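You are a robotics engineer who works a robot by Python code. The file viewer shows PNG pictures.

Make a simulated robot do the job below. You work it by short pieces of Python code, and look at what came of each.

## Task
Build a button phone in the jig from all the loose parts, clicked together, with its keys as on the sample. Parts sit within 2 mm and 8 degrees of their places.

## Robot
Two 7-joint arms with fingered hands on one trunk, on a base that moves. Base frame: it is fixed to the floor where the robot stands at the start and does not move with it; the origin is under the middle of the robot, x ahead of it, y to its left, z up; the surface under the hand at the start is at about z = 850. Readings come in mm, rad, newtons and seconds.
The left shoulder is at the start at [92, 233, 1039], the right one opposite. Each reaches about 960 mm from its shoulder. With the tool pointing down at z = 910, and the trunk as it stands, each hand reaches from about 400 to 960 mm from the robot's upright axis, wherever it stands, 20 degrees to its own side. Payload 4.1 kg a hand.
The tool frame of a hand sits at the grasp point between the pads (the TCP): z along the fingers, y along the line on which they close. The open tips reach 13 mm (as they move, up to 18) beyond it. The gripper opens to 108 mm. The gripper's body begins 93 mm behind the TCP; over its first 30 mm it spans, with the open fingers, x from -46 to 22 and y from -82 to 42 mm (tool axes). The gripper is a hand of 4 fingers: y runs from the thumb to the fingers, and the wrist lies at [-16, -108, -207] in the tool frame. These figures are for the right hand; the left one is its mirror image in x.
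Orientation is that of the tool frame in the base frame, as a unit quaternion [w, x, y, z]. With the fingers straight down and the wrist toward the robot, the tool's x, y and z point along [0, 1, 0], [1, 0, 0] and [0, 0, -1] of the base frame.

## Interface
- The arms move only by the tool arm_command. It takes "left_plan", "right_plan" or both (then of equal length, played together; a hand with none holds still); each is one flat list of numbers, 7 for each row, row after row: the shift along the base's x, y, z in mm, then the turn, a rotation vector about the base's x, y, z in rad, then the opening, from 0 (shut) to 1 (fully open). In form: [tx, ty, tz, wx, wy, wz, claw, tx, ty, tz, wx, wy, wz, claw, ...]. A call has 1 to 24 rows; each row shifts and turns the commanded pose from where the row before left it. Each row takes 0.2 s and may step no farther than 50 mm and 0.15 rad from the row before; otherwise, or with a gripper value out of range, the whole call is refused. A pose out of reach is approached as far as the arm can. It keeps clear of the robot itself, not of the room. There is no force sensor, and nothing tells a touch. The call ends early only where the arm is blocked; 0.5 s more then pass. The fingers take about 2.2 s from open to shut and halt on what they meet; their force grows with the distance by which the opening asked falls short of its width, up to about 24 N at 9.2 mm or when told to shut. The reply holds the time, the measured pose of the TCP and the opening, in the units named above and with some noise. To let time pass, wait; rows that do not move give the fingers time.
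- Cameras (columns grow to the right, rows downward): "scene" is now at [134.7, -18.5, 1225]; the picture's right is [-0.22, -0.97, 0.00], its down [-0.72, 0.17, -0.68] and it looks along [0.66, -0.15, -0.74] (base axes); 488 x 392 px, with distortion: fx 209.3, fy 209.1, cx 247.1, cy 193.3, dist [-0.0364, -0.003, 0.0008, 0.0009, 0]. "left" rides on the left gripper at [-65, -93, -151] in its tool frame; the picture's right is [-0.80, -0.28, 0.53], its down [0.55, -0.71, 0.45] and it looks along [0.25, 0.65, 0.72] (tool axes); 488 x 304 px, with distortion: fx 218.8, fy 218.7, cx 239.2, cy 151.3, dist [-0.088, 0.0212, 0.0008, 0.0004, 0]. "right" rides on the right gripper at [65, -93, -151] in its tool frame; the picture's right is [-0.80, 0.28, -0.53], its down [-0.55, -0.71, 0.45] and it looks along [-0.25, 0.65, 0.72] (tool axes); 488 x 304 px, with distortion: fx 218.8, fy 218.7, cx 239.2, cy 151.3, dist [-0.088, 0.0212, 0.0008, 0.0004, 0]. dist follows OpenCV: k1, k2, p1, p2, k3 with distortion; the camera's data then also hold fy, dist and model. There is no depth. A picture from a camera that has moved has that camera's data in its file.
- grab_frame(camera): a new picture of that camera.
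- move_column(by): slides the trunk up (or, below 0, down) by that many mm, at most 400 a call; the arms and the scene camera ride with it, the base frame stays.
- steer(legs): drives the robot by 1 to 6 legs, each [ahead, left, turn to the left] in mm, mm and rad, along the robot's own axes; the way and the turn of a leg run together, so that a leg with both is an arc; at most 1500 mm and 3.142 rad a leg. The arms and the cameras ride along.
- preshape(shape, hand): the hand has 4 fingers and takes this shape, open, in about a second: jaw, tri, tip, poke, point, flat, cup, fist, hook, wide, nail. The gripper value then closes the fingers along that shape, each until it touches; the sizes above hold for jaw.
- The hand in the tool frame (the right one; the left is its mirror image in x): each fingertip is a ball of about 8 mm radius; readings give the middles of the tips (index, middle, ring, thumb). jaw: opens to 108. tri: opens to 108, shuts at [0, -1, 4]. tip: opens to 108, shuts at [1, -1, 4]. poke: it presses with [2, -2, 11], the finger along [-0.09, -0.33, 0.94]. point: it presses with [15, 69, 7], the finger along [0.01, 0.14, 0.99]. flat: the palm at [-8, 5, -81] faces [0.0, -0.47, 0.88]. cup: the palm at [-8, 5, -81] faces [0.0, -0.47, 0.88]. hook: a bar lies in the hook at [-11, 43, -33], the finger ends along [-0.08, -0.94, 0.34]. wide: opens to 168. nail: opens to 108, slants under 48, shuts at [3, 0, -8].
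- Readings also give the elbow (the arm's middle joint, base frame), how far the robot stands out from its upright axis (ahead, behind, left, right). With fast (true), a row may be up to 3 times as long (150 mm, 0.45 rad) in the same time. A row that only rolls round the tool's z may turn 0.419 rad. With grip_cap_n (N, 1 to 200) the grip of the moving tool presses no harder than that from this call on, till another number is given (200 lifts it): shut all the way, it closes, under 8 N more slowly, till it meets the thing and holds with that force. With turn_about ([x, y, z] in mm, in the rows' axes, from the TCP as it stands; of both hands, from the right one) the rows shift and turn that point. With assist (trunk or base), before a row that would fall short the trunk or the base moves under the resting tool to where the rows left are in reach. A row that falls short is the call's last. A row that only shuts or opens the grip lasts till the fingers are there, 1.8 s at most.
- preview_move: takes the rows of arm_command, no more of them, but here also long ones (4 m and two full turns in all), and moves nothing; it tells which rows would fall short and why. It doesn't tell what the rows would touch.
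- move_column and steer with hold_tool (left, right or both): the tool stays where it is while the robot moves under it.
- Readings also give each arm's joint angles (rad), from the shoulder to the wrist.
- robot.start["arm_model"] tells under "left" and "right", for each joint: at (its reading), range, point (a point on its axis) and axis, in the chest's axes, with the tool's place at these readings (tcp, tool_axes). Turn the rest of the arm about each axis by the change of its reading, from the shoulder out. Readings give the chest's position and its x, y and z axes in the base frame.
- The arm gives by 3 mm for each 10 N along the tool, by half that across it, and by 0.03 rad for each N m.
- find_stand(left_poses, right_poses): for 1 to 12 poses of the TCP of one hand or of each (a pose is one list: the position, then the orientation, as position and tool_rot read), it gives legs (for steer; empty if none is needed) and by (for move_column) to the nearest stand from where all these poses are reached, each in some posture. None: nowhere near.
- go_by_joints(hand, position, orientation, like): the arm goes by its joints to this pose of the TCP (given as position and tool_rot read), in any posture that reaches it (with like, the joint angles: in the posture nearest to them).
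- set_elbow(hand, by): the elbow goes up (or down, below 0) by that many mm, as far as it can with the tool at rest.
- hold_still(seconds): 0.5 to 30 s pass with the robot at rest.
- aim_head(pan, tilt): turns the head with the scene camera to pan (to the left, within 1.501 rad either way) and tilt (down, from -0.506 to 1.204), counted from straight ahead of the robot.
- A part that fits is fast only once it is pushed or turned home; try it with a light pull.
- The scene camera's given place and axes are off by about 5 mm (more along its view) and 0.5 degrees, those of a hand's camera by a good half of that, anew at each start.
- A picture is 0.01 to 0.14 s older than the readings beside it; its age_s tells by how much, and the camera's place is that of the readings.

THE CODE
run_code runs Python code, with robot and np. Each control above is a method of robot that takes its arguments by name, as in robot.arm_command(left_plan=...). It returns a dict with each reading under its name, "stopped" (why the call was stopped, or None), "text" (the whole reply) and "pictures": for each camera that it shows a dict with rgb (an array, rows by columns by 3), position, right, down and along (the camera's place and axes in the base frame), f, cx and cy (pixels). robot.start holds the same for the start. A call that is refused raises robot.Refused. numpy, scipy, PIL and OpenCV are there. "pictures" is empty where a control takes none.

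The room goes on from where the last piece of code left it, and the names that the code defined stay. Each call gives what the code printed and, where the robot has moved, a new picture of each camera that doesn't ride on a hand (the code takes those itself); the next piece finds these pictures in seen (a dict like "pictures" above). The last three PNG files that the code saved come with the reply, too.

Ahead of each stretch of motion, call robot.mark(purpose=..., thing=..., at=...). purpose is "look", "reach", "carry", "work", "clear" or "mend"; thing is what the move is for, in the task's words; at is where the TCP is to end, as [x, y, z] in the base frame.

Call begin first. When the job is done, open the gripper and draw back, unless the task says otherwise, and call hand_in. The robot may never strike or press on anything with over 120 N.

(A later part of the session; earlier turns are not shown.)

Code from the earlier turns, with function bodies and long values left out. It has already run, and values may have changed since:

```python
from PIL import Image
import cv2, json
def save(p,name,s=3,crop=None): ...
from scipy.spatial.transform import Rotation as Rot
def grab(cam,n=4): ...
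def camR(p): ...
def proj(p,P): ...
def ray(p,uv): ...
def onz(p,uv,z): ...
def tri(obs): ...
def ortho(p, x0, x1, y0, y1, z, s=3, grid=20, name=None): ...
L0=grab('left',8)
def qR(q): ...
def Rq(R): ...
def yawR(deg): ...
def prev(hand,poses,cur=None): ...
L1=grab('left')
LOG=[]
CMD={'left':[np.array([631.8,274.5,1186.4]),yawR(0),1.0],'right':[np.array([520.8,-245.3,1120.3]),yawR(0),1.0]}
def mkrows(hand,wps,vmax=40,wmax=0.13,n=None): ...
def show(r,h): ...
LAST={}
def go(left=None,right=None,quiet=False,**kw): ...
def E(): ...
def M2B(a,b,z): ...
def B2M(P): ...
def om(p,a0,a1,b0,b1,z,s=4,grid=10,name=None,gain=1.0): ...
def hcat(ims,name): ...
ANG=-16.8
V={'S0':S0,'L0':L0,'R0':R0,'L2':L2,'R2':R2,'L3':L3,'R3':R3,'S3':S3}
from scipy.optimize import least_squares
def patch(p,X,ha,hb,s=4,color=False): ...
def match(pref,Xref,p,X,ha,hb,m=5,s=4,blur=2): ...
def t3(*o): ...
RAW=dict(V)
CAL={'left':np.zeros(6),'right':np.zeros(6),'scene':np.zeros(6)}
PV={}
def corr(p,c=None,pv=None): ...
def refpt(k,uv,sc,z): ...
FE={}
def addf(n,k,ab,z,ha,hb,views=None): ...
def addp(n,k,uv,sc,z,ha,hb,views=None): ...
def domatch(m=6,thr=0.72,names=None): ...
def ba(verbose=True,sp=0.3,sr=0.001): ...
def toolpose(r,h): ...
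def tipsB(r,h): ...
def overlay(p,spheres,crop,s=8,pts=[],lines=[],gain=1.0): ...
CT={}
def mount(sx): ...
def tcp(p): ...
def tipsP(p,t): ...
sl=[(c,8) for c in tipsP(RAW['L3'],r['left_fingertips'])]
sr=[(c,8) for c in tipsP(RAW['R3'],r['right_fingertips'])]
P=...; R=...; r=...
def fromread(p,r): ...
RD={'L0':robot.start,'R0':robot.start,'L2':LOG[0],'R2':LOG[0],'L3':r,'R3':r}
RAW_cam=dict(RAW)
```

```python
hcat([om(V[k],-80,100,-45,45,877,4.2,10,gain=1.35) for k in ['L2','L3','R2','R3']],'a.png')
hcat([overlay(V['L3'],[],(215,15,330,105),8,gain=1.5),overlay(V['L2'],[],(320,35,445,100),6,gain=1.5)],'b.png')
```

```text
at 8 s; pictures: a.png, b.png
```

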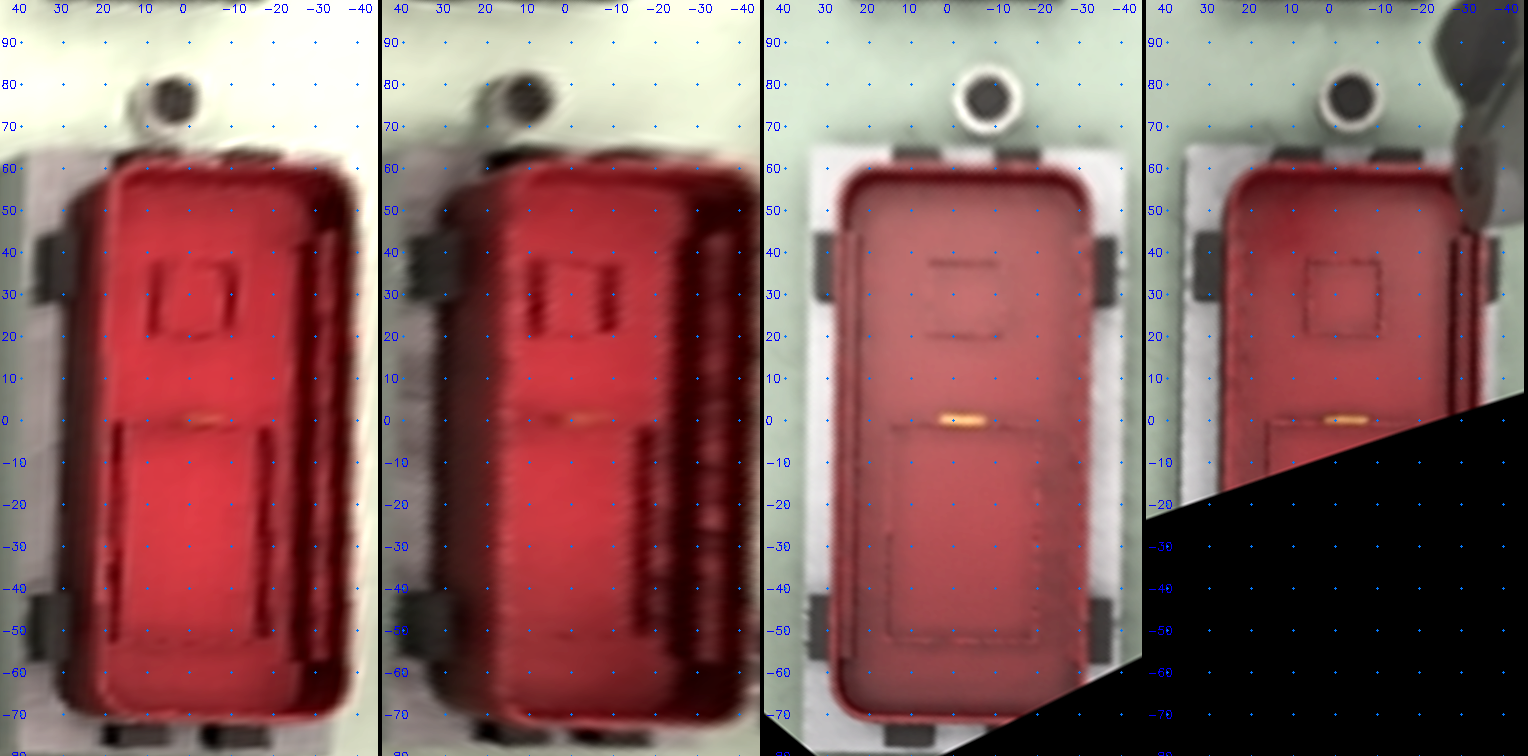

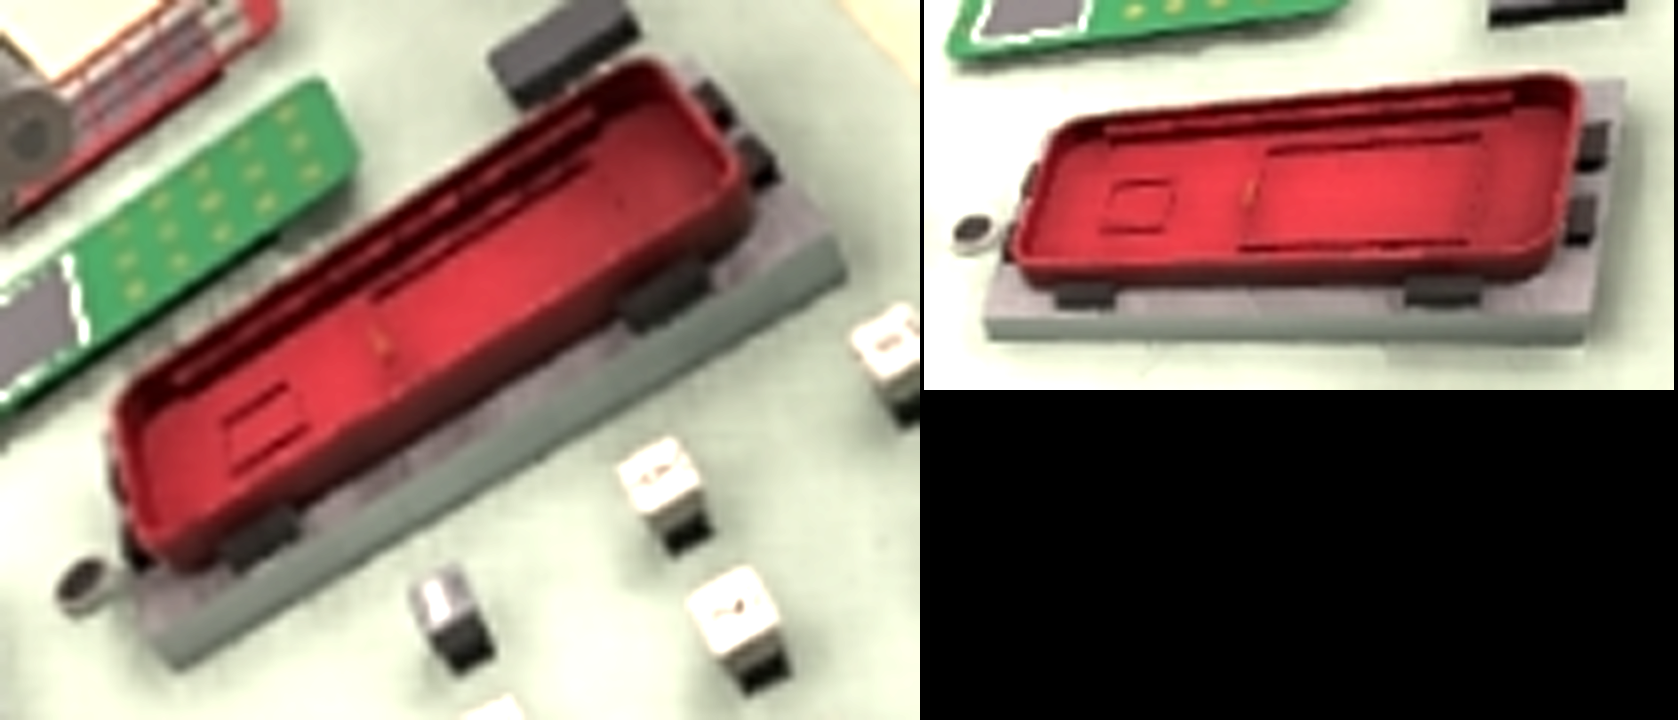

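```python
def toolplane(p,P,R,x0,yr=(-70,70),zr=(-60,15),s=6,gain=1.5,tips=None):
    ys=yr[0]+(np.arange(int((yr[1]-yr[0])*s))+.5)/s; zs=zr[0]+(np.arange(int((zr[1]-zr[0])*s))+.5)/s
    ZZ,YY=np.meshgrid(zs,ys,indexing='ij'); Q=np.stack([np.full_like(YY,x0),YY,ZZ],-1)
    uv=proj(p,P+Q@R.as_matrix().T).astype(np.float32)
    im=np.clip(cv2.remap(p['rgb'],uv[...,0],uv[...,1],cv2.INTER_CUBIC)*float(gain),0,255).astype(np.uint8)
    for y in range(yr[0],yr[1],10):
        cv2.putText(im,str(y),(int((y-yr[0])*s)-8,10),0,.38,(255,0,0),1)
        for z in range(zr[0],zr[1],10): cv2.circle(im,(int((y-yr[0])*s),int((z-zr[0])*s)),1,(255,0,0),-1)
    for z in range(zr[0],zr[1],10): cv2.putText(im,str(z),(0,int((z-zr[0])*s)+4),0,.38,(255,0,0),1)
    if tips is not None:
        for t in tips: cv2.circle(im,(int((t[1]-yr[0])*s),int((t[2]-zr[0])*s)),8*s,(0,255,0),1)
    return im
RL3=r
a=toolplane(V['L3'],*toolpose(r,'right'),1,tips=[r['right_fingertips'][i] for i in(0,3)])
b=toolplane(V['S3'],*toolpose(r,'left'),1,tips=[r['left_fingertips'][i] for i in(0,3)])
Image.fromarray(np.vstack([a,b])).save('a.png')
hcat([om(V[k],20,90,200,260,865.5,7,10) for k in ['L0','L2','L3']],'b.png')
```

```text
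at 8 s; pictures: a.png, b.png
```

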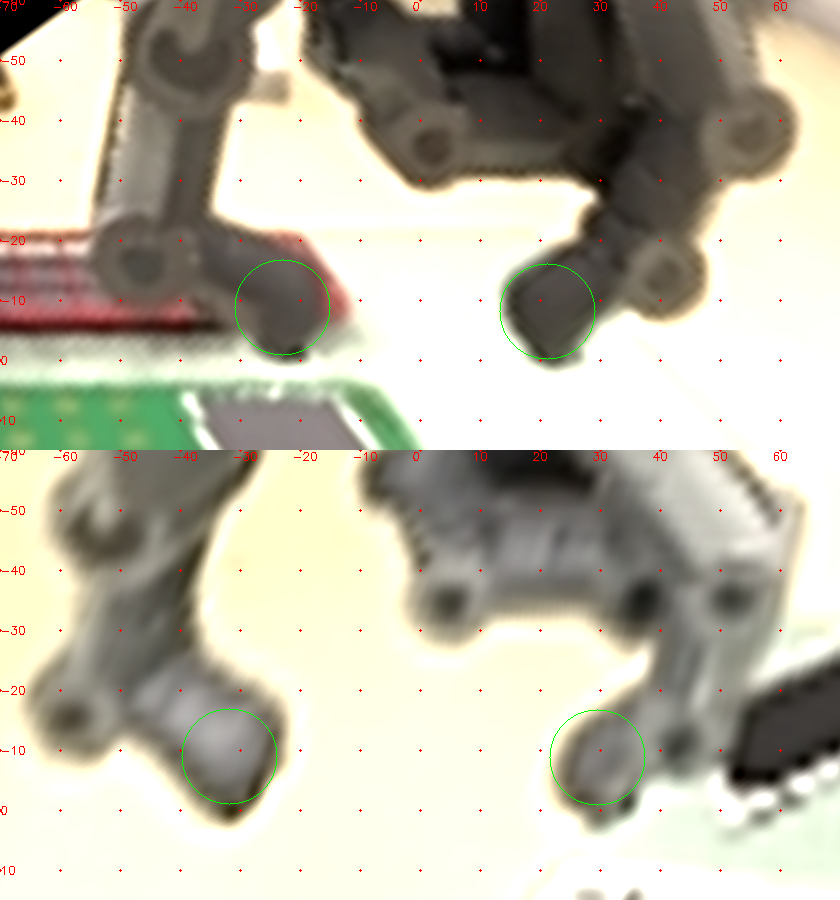

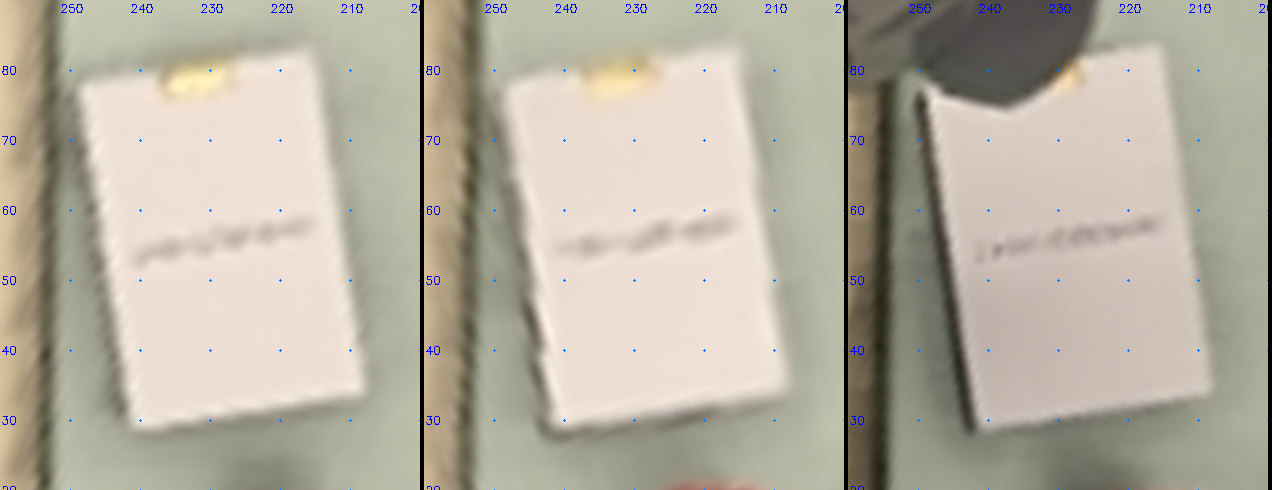

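```python
r=RL3
sl=[(c,8) for c in tipsB(r,'left')];sr=[(c,7.5) for c in tipsB(r,'right')]
hcat([overlay(V['L3'],sl,(205,140,275,250),8,gain=1.2),overlay(V['R3'],sr,(205,140,275,250),8,gain=1.6)],'a.png')
hcat([om(V[k],-100,140,200,275,861,4,10) for k in ['L0','L2','L3','S3']],'b.png')
print('mat near-left corner',t3(('L2',(1301,757),3),('L3',(1366,499),3),('S3',(60*4+248,40*4+786),4)))
```

```text
mat near-left corner [-108.1  253.1  854.2]
at 8 s; pictures: a.png, b.png
```

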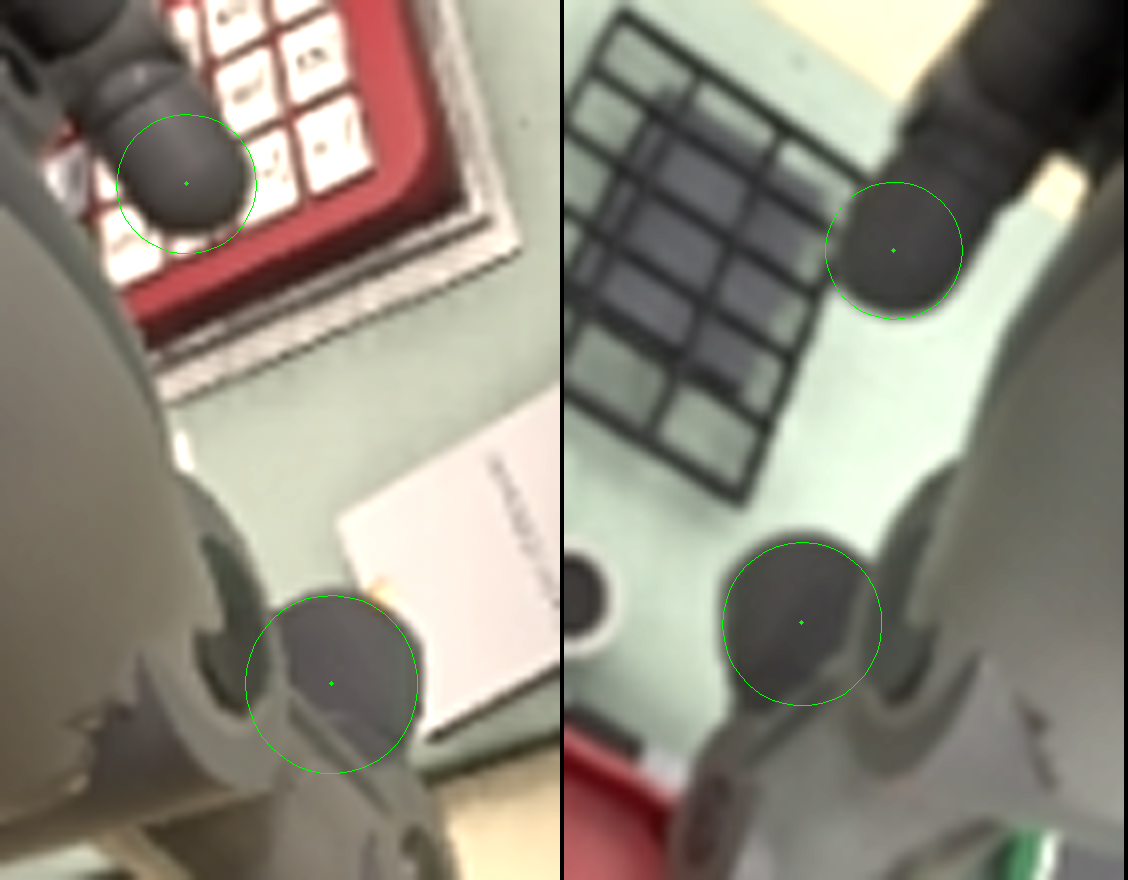

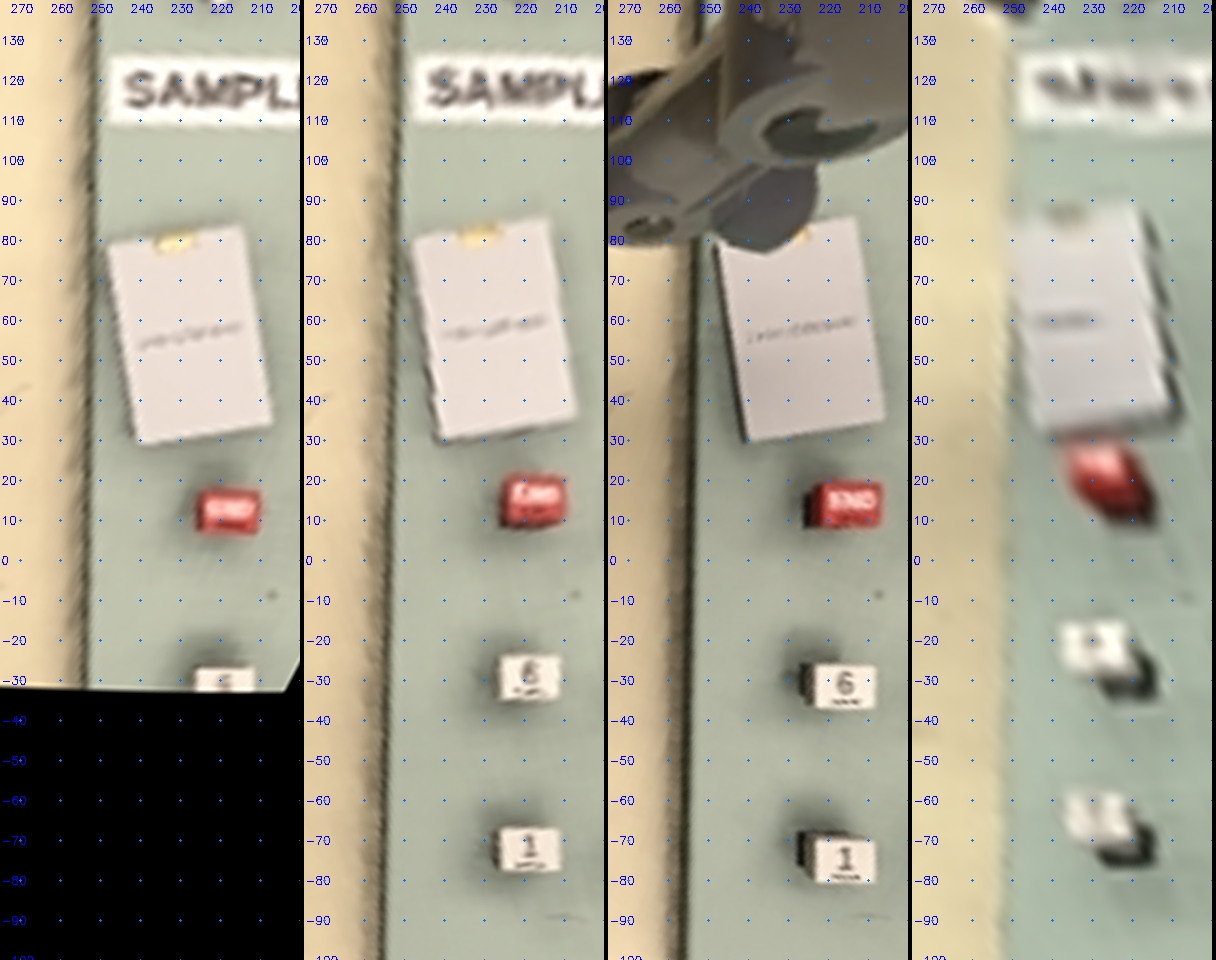

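```python
def claw(mm): return float(np.clip((mm-3.55)/100.6,0,1))
ERR={'left':np.zeros(3),'right':np.zeros(3)}
def upd(h,r=None):
    r=r or LAST['r']; ERR[h]=np.array(r[h+'_position'])-CMD[h][0]
def tgt(h,ab,z,R,mid=(0,0)):
    "commanded TCP so that tool point (mid) is over mat point ab"
    P=M2B(ab[0],ab[1],z)-R.apply([mid[0],mid[1],0]); return P-ERR[h]
def pic(h,n=4,name=None):
    p=grab(h,n); p=fromread(p,LAST['r']); 
    if name: RAW[name]=p; RD[name]=LAST['r']; V[name]=corr(p)
    return corr(p)
def tipsM(h,r=None): return np.round(B2M(tipsB(r or LAST['r'],h)),1)
LAST['r']=RL3; upd('left');upd('right');print(ERR)
Rb=yawR(-98.2)
robot.mark(purpose='reach',thing='battery',at=[float(x) for x in M2B(56.1,227.5,861)])
r=go(left=[(tgt('left',(56.1,227.3),880,Rb,(0,-1)),Rb,claw(40),20),(tgt('left',(56.1,227.3),868,Rb,(0,-1)),None,None,8)])
print(tipsM('left'))
p=pic('left',4,'L4');q=pic('right',4,'R4');s=corr(grab('scene'))
sl=[(c,7.5) for c in tipsB(r,'left')]
hcat([overlay(p,sl,(190,120,330,260),6)],'a.png')
hcat([overlay(q,sl,(0,20,90,120),6,gain=1.4),overlay(s,sl,(125,140,200,205),8)],'b.png')
```

```text
{'left': array([-2.5,  0.8,  0.3]), 'right': array([-0.5,  0. , -0.2])}
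left t 9.8 pos [560.1, 114.6, 868.8] err [-1.7  0.   1.1] rot err [0.002 0.002 0.003] open 38.5 tips [-1.4, 27.4, -7.3] [0.3, -28.3, -9.2] stopped None
[[ 60.1 198.5 876.1]
 [ 53.3 253.8 878.1]]
at 10 s; pictures: scene, a.png, b.png
```

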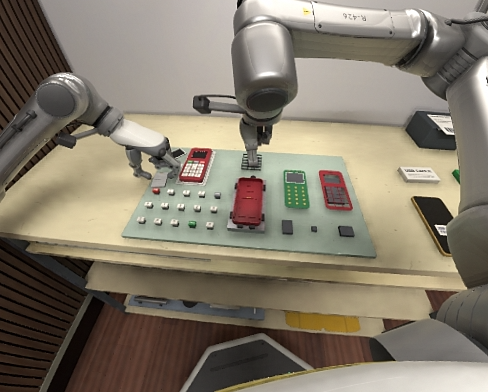

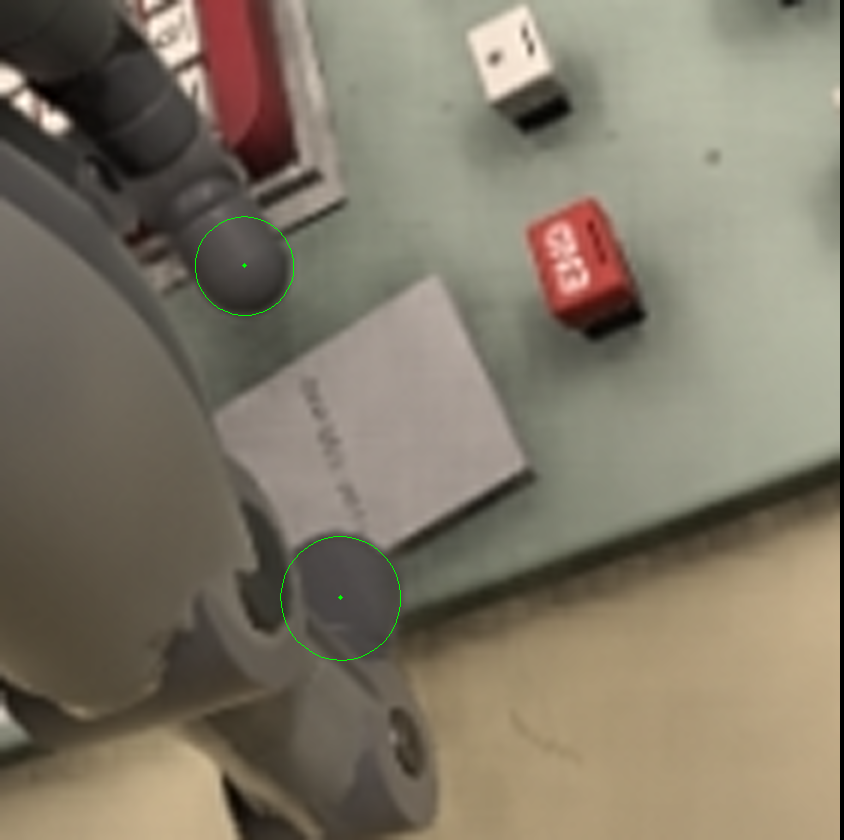

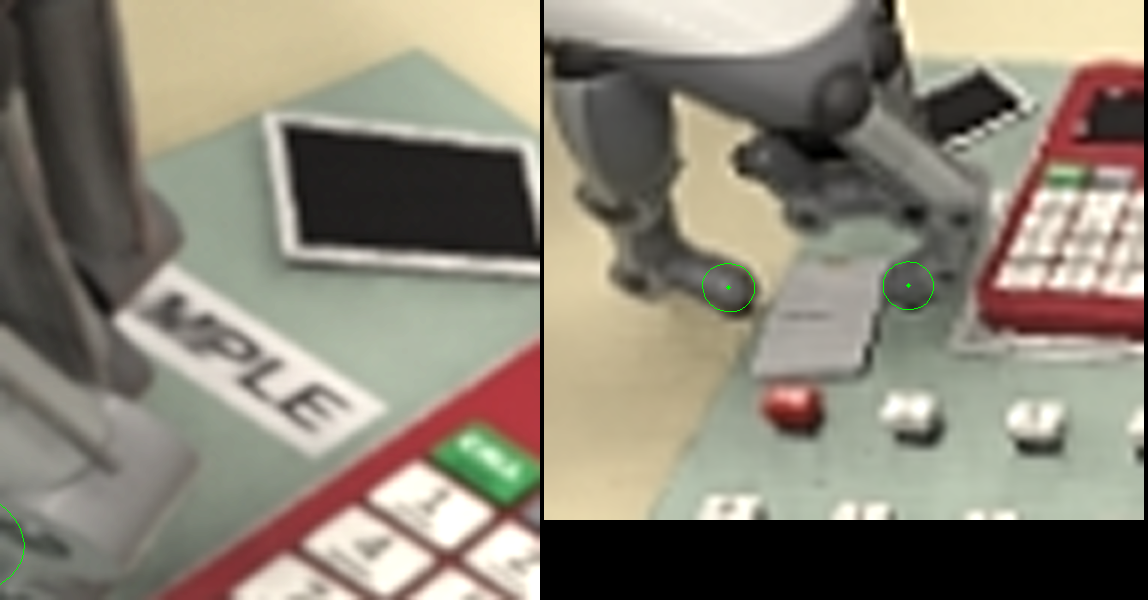

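```python
print(LAST['r']['text'])
del RAW['R4'],V['R4']
for n in FE:
    if FE[n]['views']: FE[n]['views']=FE[n]['views']+['L4']
FE['battery']['no']=['L3','L4']
addp('speck','L3',(965,503),3,861,3,3,['L0','L2','L3','L4'])
addf('battBR','L3',(34,208),865.5,5,5,['L0','L2','L3','L4'])
addf('battBL','L3',(29,241),865.5,5,5,['L0','L2','L3','L4'])
addf('sheetBL','L3',(46,184),862,5,5,['L0','L2','L3','L4'])
addf('label2','R3',(117,212),861,10,18,['L0','L2','R2','R0','R3','S0'])
domatch(3);ba(0);domatch(3);ba(2)
hcat([om(V[k],10,110,150,265,zz,6,10) for k,zz in [('L4',865.5),('L2',876)]],'a.png')
```

```text
t: 9.8
left_position: [560.1, 114.6, 868.8]
left_tool_rot: [-0.001, 0.998, -0.07, -0.001]
left_opening: 38.5
left_shape: nail
left_fingertips: [[-1.4, 27.4, -7.3], [8.4, -3.4, -51.4], [27.6, -7.3, -60.3], [0.3, -28.3, -9.2]]
left_joint angles: [1.031, 0.878, -0.595, 1.99, 1.799, -1.475, -0.466]
left_elbow: [385.5, 464.4, 947.7]
right_position: [514.5, -113.0, 934.8]
right_tool_rot: [0.002, 0.803, 0.596, -0.001]
right_opening: 29.7
right_shape: nail
right_fingertips: [[2.7, 21.3, -8.1], [-10.7, -3.9, -51.4], [-27.0, -7.2, -59.6], [-0.4, -22.9, -8.7]]
right_joint angles: [1.676, 0.983, -1.157, 2.11, -1.862, 1.763, -1.422]
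right_elbow: [403.5, -429.1, 1150.0]
left joints allow a turn about the tool's z of: [2.793, -2.967]
trunk travel left (down, up): [-525.0, 415.0]
robot x, y, heading: [-1.5, 2.9, -0.002]
stands out: [640.0, 289.0, 546.0, 493.0]
chest position: [5.4, -0.3, 1018.7]
chest axes: [[1.0, 0.0, -0.0043], [0.0, 1.0, -0.0003], [0.0043, 0.0003, 1.0]]
head pan, tilt: [-0.227, 0.826]
cost 26.263400581119193 352
left [-0.5   3.02 -2.61] [ 0.0007  0.0022 -0.0009] sd [1.08 1.12 1.43] [0.0022 0.0021 0.0021]
right [-0.18  0.54  0.31] [0.0022 0.0038 0.0047] sd [1.23 1.18 1.52] [0.0026 0.0022 0.0022]
scene [-0.55 -3.04 -0.9 ] [ 0.0017 -0.0078 -0.0052] sd [2.13 2.35 1.95] [0.0043 0.0039 0.003 ]
S0 [-0. -0. -0.] [-0.1 -0.2 -0.2] n 10 rms 0.11 {}
L0 [ 0.1  0.  -0.1] [-0.2  0.6  0.1] n 9 rms 0.11 {}
R0 [ 0.1  0.1 -0. ] [-0.1  0.2 -0.6] n 9 rms 0.09 {}
L2 [-0.1  0.2  0.2] [-1.2 -0.8 -0.5] n 30 rms 0.11 {}
R2 [0.  0.  0.1] [-0.1  0.3  0.1] n 13 rms 0.08 {}
L3 [-0.2 -0.2 -0.1] [ 1.  -0.1  0.7] n 26 rms 0.12 {}
R3 [-0.1 -0.1 -0.1] [ 0.3 -0.3  0.8] n 11 rms 0.09 {}
S3 [ 0. -0. -0.] [0.1 0.  0.1] n 8 rms 0.2 {}
L4 [ 0.2  0.  -0.1] [ 0.4  0.4 -0.4] n 24 rms 0.13 {}
s_top [109.5 146.  878.5] [0.8 0.8 2. ] ['R3', 'S0', 'R0', 'L2', 'R2', 'S3']
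s_bot [ 72.8 147.2 878.2] [0.7 0.7 1.9] ['R3', 'S0', 'L2', 'R2', 'L3', 'S3']
display [165.6 218.5 864.7] [0.8 0.7 2. ] ['R3', 'S0', 'L0', 'R0', 'L2', 'R2', 'S3', 'L4']
speaker [ 81.6  -7.9 865.7] [0.9 0.9 1.9] ['R3', 'R0', 'L2', 'R2', 'L3', 'L4']
gold [ -0.   -2.1 878.9] [0.9 0.9 1.9] ['R3', 'R0', 'L2', 'R2', 'L3', 'S3', 'L4']
lat1 [120.4   2.2 868.4] [1.  0.9 2.1] ['R2', 'S0', 'R0', 'R3']
pcb1 [  28.9 -101.   869.5] [1. 1. 2.] ['R2', 'S0', 'R0', 'L2', 'L3', 'S3', 'L4']
pcb2 [   5.9 -111.3  869.3] [1.1 1.1 2. ] ['R2', 'S0', 'L2', 'L3', 'S3']
battery [ 53.5 229.8 866.3] [0.7 0.7 2.1] ['L2', 'S0', 'L0', 'S3']
matFL [203.4 249.7 858.3] [0.9 0.8 2.1] ['R3', 'S0', 'L0', 'R0', 'L2', 'R2', 'L3', 'L4']
sheetBR [ 46.1 110.3 863.9] [0.7 0.8 1.9] ['R3', 'S0', 'R0', 'L2', 'R2', 'L3', 'S3']
kEND [ 11.  220.3 874.1] [0.6 0.7 2.2] ['L3', 'L0', 'L2', 'L4']
k* [ 10.1 184.  874.2] [0.6 1.  2.2] ['L3', 'L2', 'L4']
k4 [  9.4 146.2 874.1] [0.7 1.1 2.1] ['L3', 'L2', 'L4']
k7 [  9.2 110.3 874.5] [0.7 0.8 1.9] ['L3', 'L2', 'R2', 'R3', 'L4']
kMENU [  8.   72.3 873.7] [0.7 0.8 1.9] ['L3', 'L2', 'R3', 'L4']
k6 [-31.7 222.2 874.1] [0.6 0.8 2.2] ['L3', 'L2', 'L4']
k3 [-30.9 184.5 874.1] [0.6 0.9 2.1] ['L3', 'L2', 'L4']
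k9 [-31.5 148.6 874.2] [0.6 1.  2. ] ['L3', 'L2', 'L4']
k2 [-32.5 109.9 874. ] [0.7 1.1 2. ] ['L3', 'L2', 'L4']
k0 [-32.9  75.1 874.2] [0.7 0.8 1.9] ['L3', 'L2', 'R2', 'L4']
k1 [-72.1 223.2 873.8] [0.6 0.7 2. ] ['L3', 'L2', 'L4']
k8 [-73.1 185.3 873.8] [0.6 0.8 2. ] ['L3', 'L2', 'L4']
k5 [-72.8 150.5 874. ] [0.7 0.9 2. ] ['L3', 'L2', 'L4']
kCALL [-73.4 111.8 873.7] [0.7 1.  2. ] ['L3', 'L2', 'L4']
k# [-74.5  75.5 874. ] [0.8 1.1 2. ] ['L3', 'L2', 'L4']
speck [ -8.5 207.6 860.8] [0.6 0.7 2.1] ['L3', 'L0', 'L2', 'L4']
battBR [ 34.3 207.8 865.1] [0.6 0.8 2.2] ['L3', 'L0', 'L2', 'L4']
battBL [ 29.4 241.  865.7] [0.6 0.7 2.3] ['L3', 'L0', 'L2', 'L4']
sheetBL [ 46.  184.9 863.5] [0.7 0.8 2.1] ['L3', 'L0', 'L2', 'L4']
label2 [117.1 212.1 861.8] [0.8 0.7 2. ] ['R3', 'S0', 'L0', 'R0', 'L2', 'R2']
at 10 s; pictures: a.png
```

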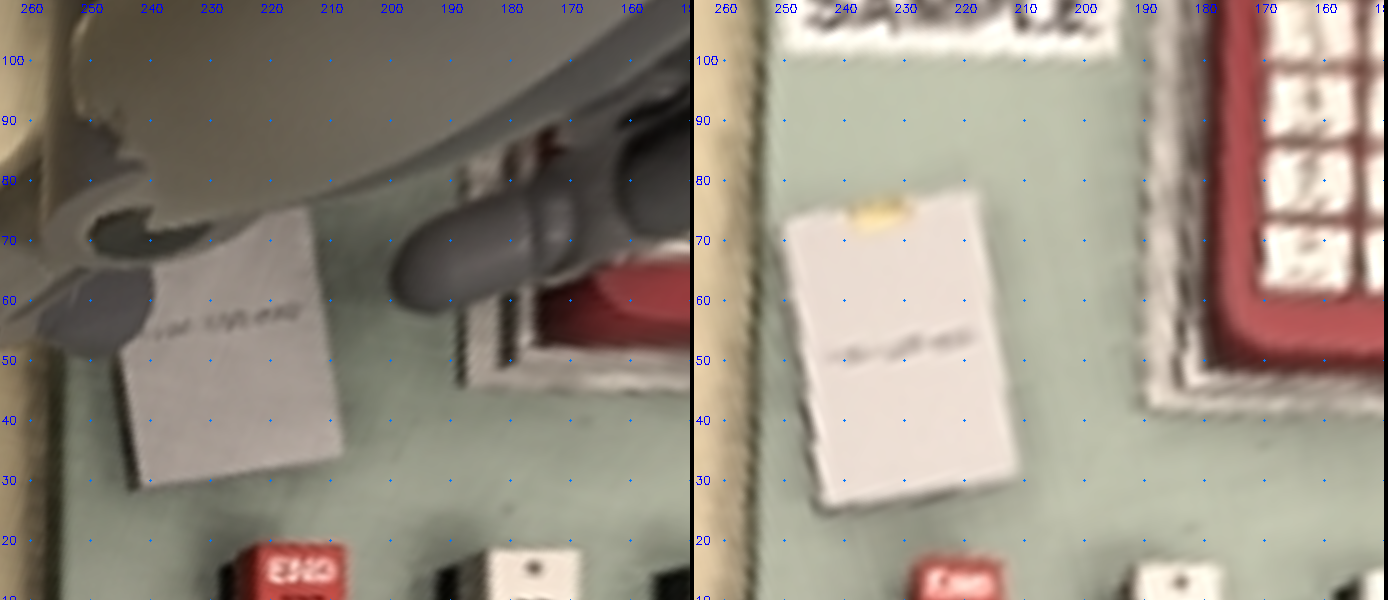

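```python
def dM(da,db,dz): e1,e2=E(); return da*e1+db*e2+np.array([0,0,dz])
def rel(h,da=0,db=0,dz=0): return CMD[h][0]+dM(da,db,dz)
r=go(left=[(rel('left',-0.5,1.3,-2),None,claw(36.5),3),(rel('left',-0.5,1.3,-7.2),None,None,2)])
print(tipsM('left'))
p=pic('left');s=corr(grab('scene'))
sl=[(c,7.5) for c in tipsB(r,'left')]
hcat([overlay(p,sl,(190,120,330,260),6),overlay(s,sl,(125,140,200,205),8)],'a.png')
```

```text
left t 10.8 pos [559.1, 116.6, 861.4] err [-2.6  0.6  0.9] rot err [0.    0.    0.003] open 36.3 tips [-0.9, 25.9, -8.4] [1.1, -26.5, -9.1] stopped None
[[ 58.8 201.7 869.8]
 [ 52.8 253.8 870.5]]
at 11 s; pictures: scene, a.png
```

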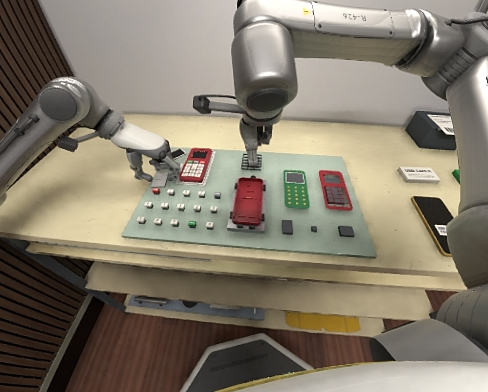

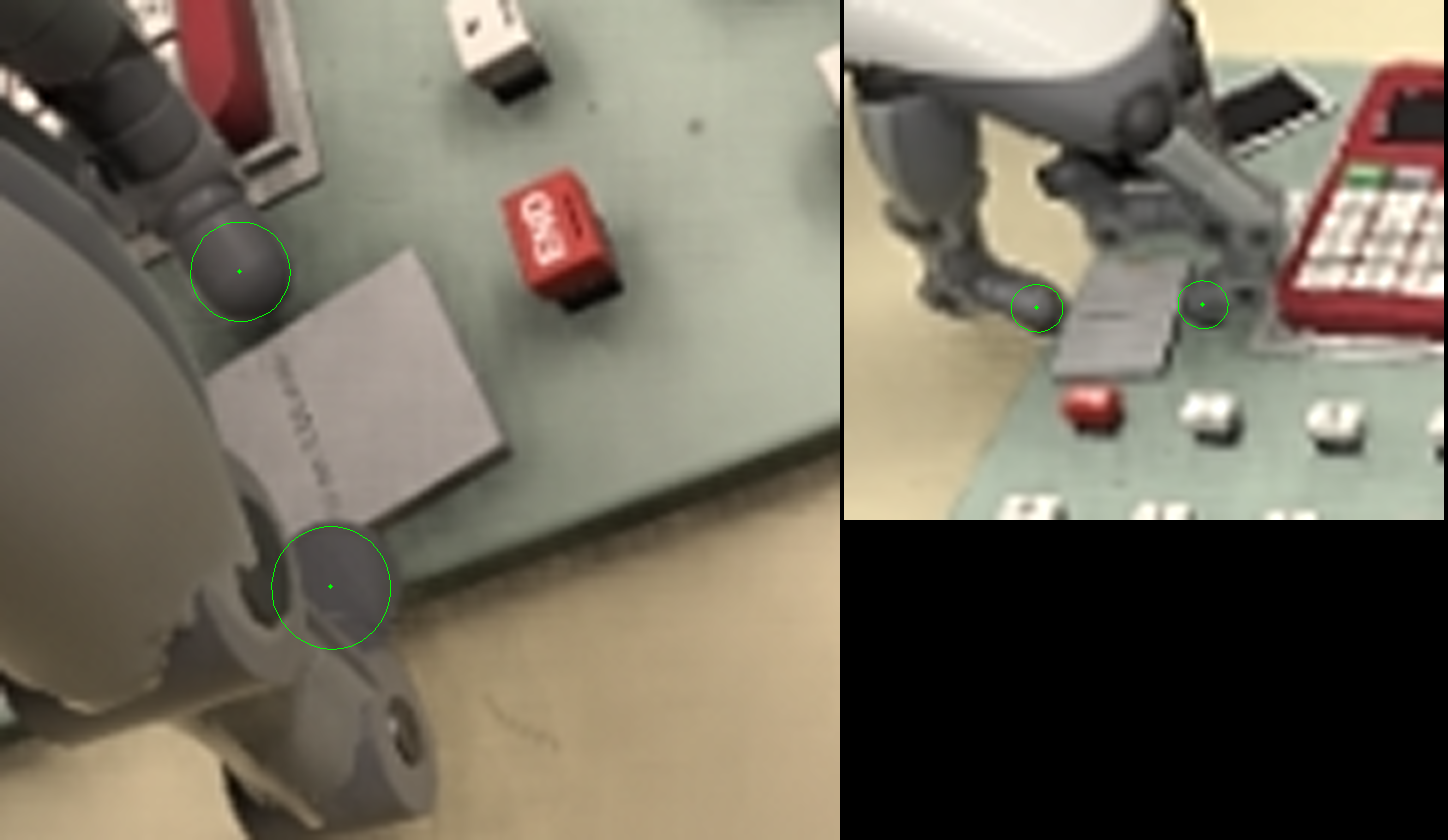

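```python
r=go(left=[(rel('left',0,0,-2),None,None,1)])
print(tipsM('left'))
```

```text
left t 11.3 pos [559.0, 116.5, 861.1] err [-2.7  0.5  2.6] rot err [-0.002  0.002  0.003] open 36.2 tips [-0.9, 25.9, -8.4] [1.1, -27.2, -8.9] stopped None
[[ 58.8 201.6 869.6]
 [ 52.6 254.4 869.9]]
at 11 s; pictures: scene
```

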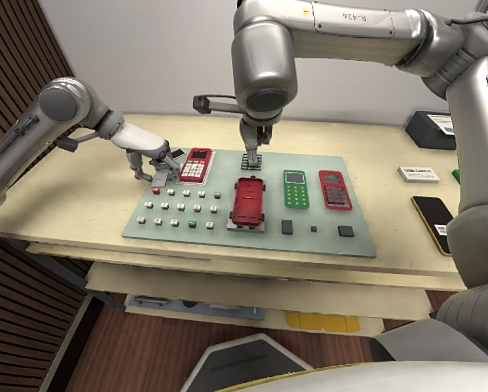

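```python
r=go(left=[(rel('left',0,0,1),None,0.0),(None,None,0.0),(None,None,0.0)],grip_cap_n=5)
robot.mark(purpose='carry',thing='battery',at=[float(x) for x in M2B(-26.5,-2,887)])
r=go(left=[(rel('left',0,0,24),None,0.0,8)])
print(tipsM('left'))
p=pic('left',4,'L5');s=corr(grab('scene'))
sl=[(c,7.5) for c in tipsB(r,'left')]
hcat([overlay(p,sl,(190,120,330,260),6),overlay(s,sl,(125,130,200,205),8)],'a.png')
```

```text
left t 12.4 pos [559.1, 116.9, 860.9] err [-2.6  0.9  1.4] rot err [0.    0.    0.003] open 29.2 tips [-1.1, 21.8, -9.3] [-0.6, -21.3, -9.3] stopped None
left t 13.4 pos [560.0, 117.9, 883.7] err [-1.7  1.9  0.2] rot err [0.002 0.002 0.003] open 26.4 tips [-2.3, 21.4, -7.3] [0.3, -21.7, -8.4] stopped None
[[ 57.2 207.4 891. ]
 [ 53.2 250.4 892.1]]
at 13 s; pictures: scene, a.png
```

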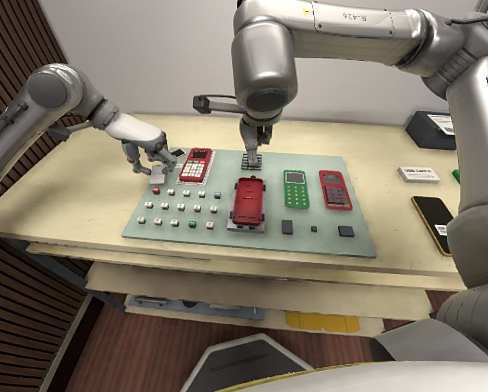

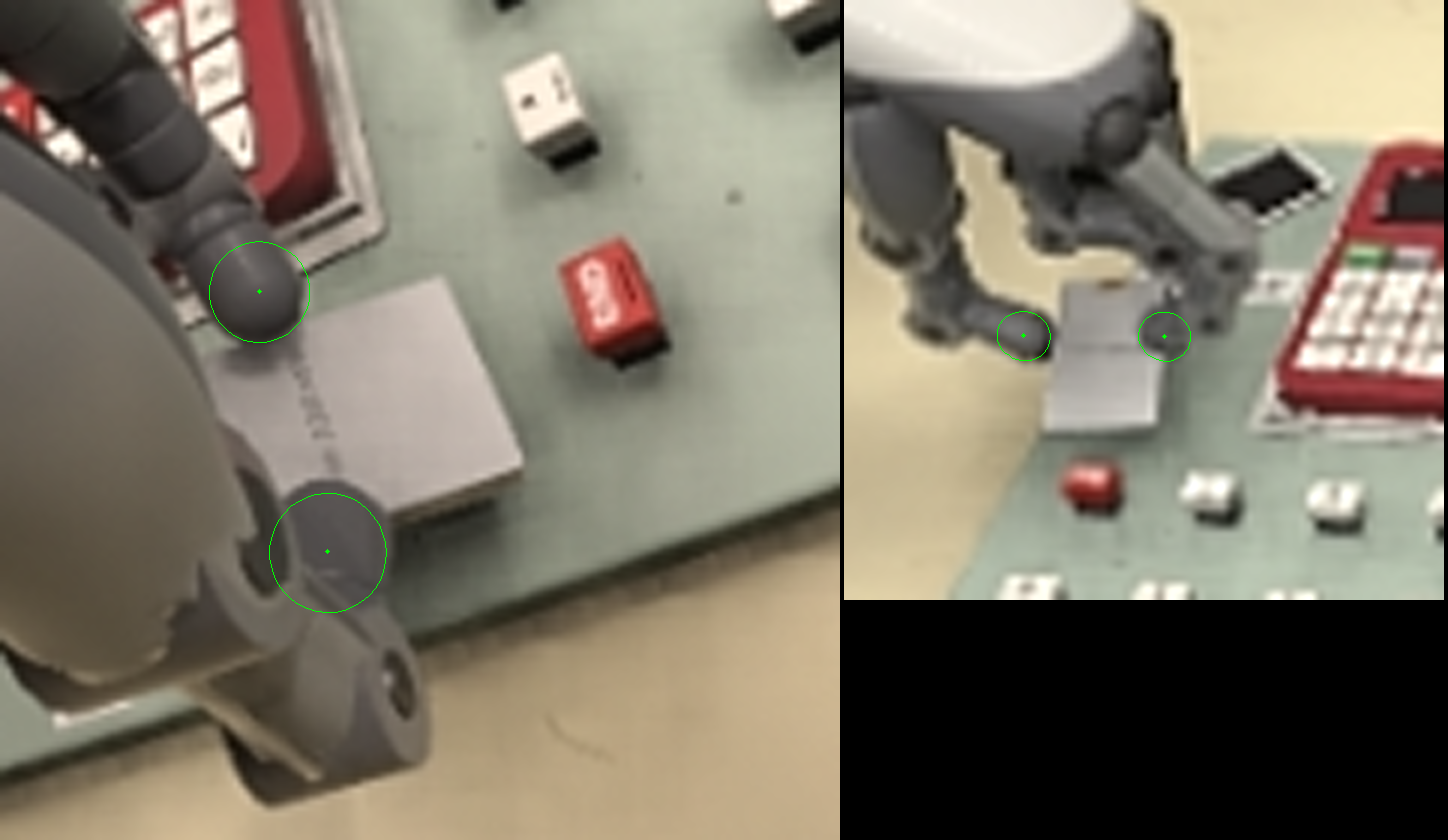

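```python
from scipy.ndimage import map_coordinates, gaussian_filter1d
def poseM(x):
    "x: a,b,z, yaw, pitch(about b axis), roll(about a axis) deg, in the mat frame -> base P,R"
    return M2B(*x[:3]),Rot.from_euler('z',ANG,degrees=True)*Rot.from_euler('ZYX',x[3:6],degrees=True)
def toM(P,R): return np.r_[B2M(P),(Rot.from_euler('z',-ANG,degrees=True)*R).as_euler('ZYX',degrees=True)]
def place(x,Q):
    P,R=poseM(x); return P+R.apply(np.array(Q,float).reshape(-1,3))
def rect(ha,hb,z=0): return [[ha,hb,z],[ha,-hb,z],[-ha,-hb,z],[-ha,hb,z],[ha,hb,z]]
def fitpts(obs,x0,free=range(6),prior=None):
    free=list(free); x0=np.array(x0,float)
    def f(v):
        x=x0.copy();x[free]=v
        e=[ (proj(p,place(x,Q))[0]-np.array(uv))*w for p,Q,uv,w in obs]
        if prior is not None: e.append((x-x0)/np.array(prior))
        return np.concatenate(e)
    s=least_squares(f,x0[free]); x=x0.copy();x[free]=s.x
    print('fit',np.round(x,1),'res',np.round(s.fun,1)); return x
def fitedges(items,x0,free=range(6),prior=None,rng=(2.5,1.5,1.2),verbose=True,mode='edge'):
    """items: (picture,[(Q0,Q1,sign)],weight). sign +1: brighter to the left of Q0->Q1 seen from above, 0: any colour edge, 'L'/'D': light/dark line"""
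    free=list(free); x=np.array(x0,float); x0=x.copy()
    for rg in rng:
        ms=[]
        for p,segs,w in items:
            img=p['rgb'].astype(float)
            if p.get('chan') is not None: img=(img@np.array(p['chan'],float))[...,None]
            for Q0,Q1,sg in segs:
                Q0=np.array(Q0,float);Q1=np.array(Q1,float)
                u=proj(p,place(x,[Q0,Q1])); n=max(2,int(np.linalg.norm(u[1]-u[0])/1.5))
                Q=Q0+(Q1-Q0)*((np.arange(n)+.5)/n)[:,None]
                uv=proj(p,place(x,Q)); t=proj(p,place(x,Q+(Q1-Q0)*1e-3))-uv; t/=np.linalg.norm(t,axis=1,keepdims=True)+1e-12
                nn=np.c_[t[:,1],-t[:,0]]
                ds=np.arange(-rg-1,rg+1.01,.1)
                for q,c,nv,tv in zip(Q,uv,nn,t):
                    if not(3<c[0]<img.shape[1]-4 and 3<c[1]<img.shape[0]-4): continue
                    prof=np.mean([np.stack([map_coordinates(img[int(max(0,c[1]-10)):int(c[1]+11),int(max(0,c[0]-10)):int(c[0]+11),ch],[c[1]-int(max(0,c[1]-10))+ds*nv[1]+o*tv[1],c[0]-int(max(0,c[0]-10))+ds*nv[0]+o*tv[0]],order=3,mode='nearest') for ch in range(img.shape[2])],-1) for o in(-.7,.7)],0)
                    if sg in('L','D'):
                        g=-gaussian_filter1d(prof,5,axis=0,order=2).mean(1)*(1 if sg=='L' else -1)*10
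                    else:
                        g=gaussian_filter1d(prof,3,axis=0,order=1)
                        g=np.linalg.norm(g,axis=1) if sg==0 else g.mean(1)*sg
                    g=g[10:-10]; i=g.argmax()
                    if 0<i<len(g)-1 and g[i]>0.35: ms.append((p,q,c+ds[10+i]*nv,nv,w))
        grp={}
        for m in ms: grp.setdefault(id(m[0]),[]).append(m)
        grp=[(g[0][0],np.array([m[1] for m in g]),np.array([m[2] for m in g]),np.array([m[3] for m in g]),g[0][4]) for g in grp.values()]
        def f(v):
            y=x.copy();y[free]=v
            e=[((proj(p,place(y,Q))-U)*N).sum(1)*w/0.3 for p,Q,U,N,w in grp]
            e=[np.sign(k)*np.sqrt(np.log1p(k*k)) for k in e]
            if prior is not None: e.append((y-x0)/np.array(prior))
            return np.concatenate(e)
        s=least_squares(f,x[free]); x[free]=s.x
    if verbose: print('edge fit',np.round(x,2),'n',[len(g[1]) for g in grp],'med px',[round(float(np.median(abs(((proj(p,place(x,Q))-U)*N).sum(1)))),2) for p,Q,U,N,w in grp])
    return x
def cp(uv,crop,s,off=0): return np.array([(uv[0]-off+.5)/s-.5+crop[0],(uv[1]+.5)/s-.5+crop[1]])
c1=(190,120);c2=(125,130)
xb=fitpts([(p,[-25,-16.8,0],cp((443,277),c1,6),1),(p,[-25,16.8,0],cp((523,467),c1,6),1),
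 (s,[-25,16.8,0],cp((1043,425),c2,8,844),1),(s,[-25,-16.8,0],cp((1158,422),c2,8,844),1),(s,[25,16.8,0],cp((1064,284),c2,8,844),1)],[56,228,888,0,0,0])
xb=fitedges([(p,[([-25,-16.8,0],[-25,16.8,0],0),([-25,-16.8,0],[-8,-16.8,0],0),([-25,16.8,0],[-10,16.8,0],0)],1),(s,[([-25,-16.8,0],[-25,16.8,0],0),([-25,16.8,0],[-8,16.8,0],0),([10,16.8,0],[25,16.8,0],0),([-25,-16.8,0],[-8,-16.8,0],0),([25,-8,0],[25,16.8,0],0)],.7)],xb,prior=[3,3,3,5,5,5])
L=[place(xb,rect(25,16.8))]
hcat([overlay(p,sl,(190,120,330,260),6,lines=L),overlay(s,sl,(125,130,200,205),8,lines=L)],'a.png')
```

```text
fit [ 5.580e+01  2.274e+02  8.837e+02  6.700e+00 -2.190e+01 -1.000e-01] res [-0.2  0.  -0.3 -0.1 -0.   0.6 -0.7  0.5 -0.1  0. ]
edge fit [ 54.66 227.93 885.01   7.94 -24.65  -1.81] n [47, 26] med px [0.01, 0.19]
at 13 s; pictures: a.png
```

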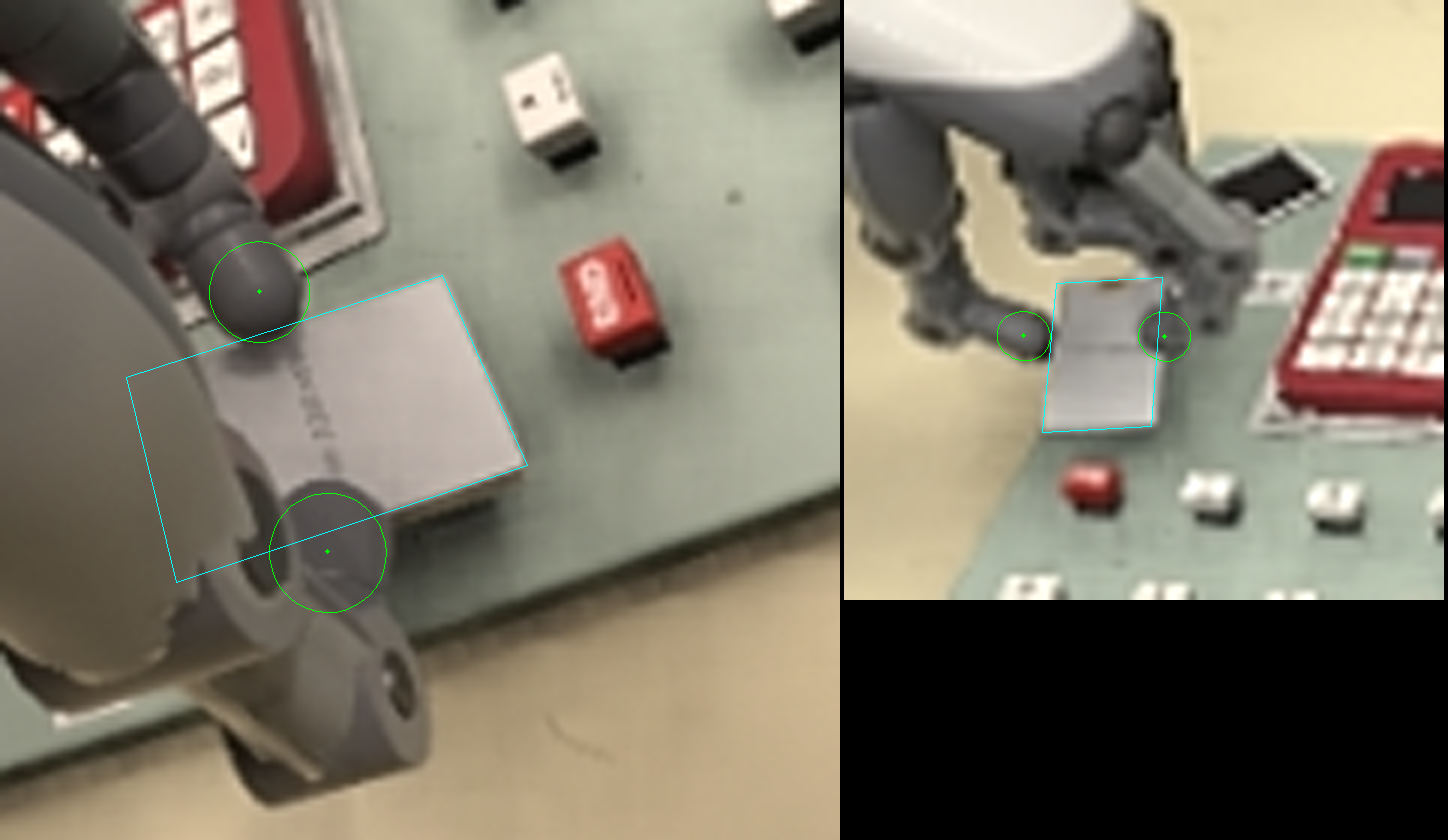

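```python
def rsegs(ha,hb,z,sg,ca=0,cb=0,m=0,which='TRBL'):
    d={'T':([ca+ha,cb+hb-m,z],[ca+ha,cb-hb+m,z]),'R':([ca+ha-m,cb-hb,z],[ca-ha+m,cb-hb,z]),'B':([ca-ha,cb-hb+m,z],[ca-ha,cb+hb-m,z]),'L':([ca-ha+m,cb+hb,z],[ca+ha-m,cb+hb,z])}
    return [(d[k][0],d[k][1],sg) for k in which]
hcat([om(V[k],-80,70,-40,40,zz,5.5,10,gain=1.35) for k,zz in [('R2',877),('R2',887),('L2',887)]],'a.png')
def pv(hand,wps):
    rows,_=mkrows(hand,wps,vmax=400); return robot.preview_move(**{hand+'_plan':[float(x) for row in rows for x in row]})['text']
print(pv('right',[(M2B(-30,-150,915),yawR(-17),None)]))
print(pv('left',[(M2B(-27,-2,915),yawR(-106),None),(M2B(-27,-2,885),yawR(-106),None)]))
```

```text
right hand would fall short: row 1 (row 1: joint 4, 6 at its end (1 is at the shoulder); short by 35.0 mm and 0.0 rad; another posture of the arm reaches the last pose; with assist the robot looks for a place from which the rows are in reach)
right fingertips at the last pose, as now bent (base frame): [[389.0, -223.0, 923.0], [360.0, -227.0, 966.0], [353.0, -243.0, 975.0], [345.0, -212.0, 924.0]]
left hand would fall short: row 2, 3 (row 2: the arm would meet the other arm; short by 26.0 mm and 0.017 rad; the last pose is in reach with the trunk moved by 50.0 mm; with assist the robot looks for a place from which the rows are in reach)
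left fingertips at the last pose, as now bent (base frame): [[404.0, -98.0, 894.0], [421.0, -78.0, 948.0], [439.0, -81.0, 955.0], [417.0, -59.0, 895.0]]
at 13 s; pictures: scene, a.png
```

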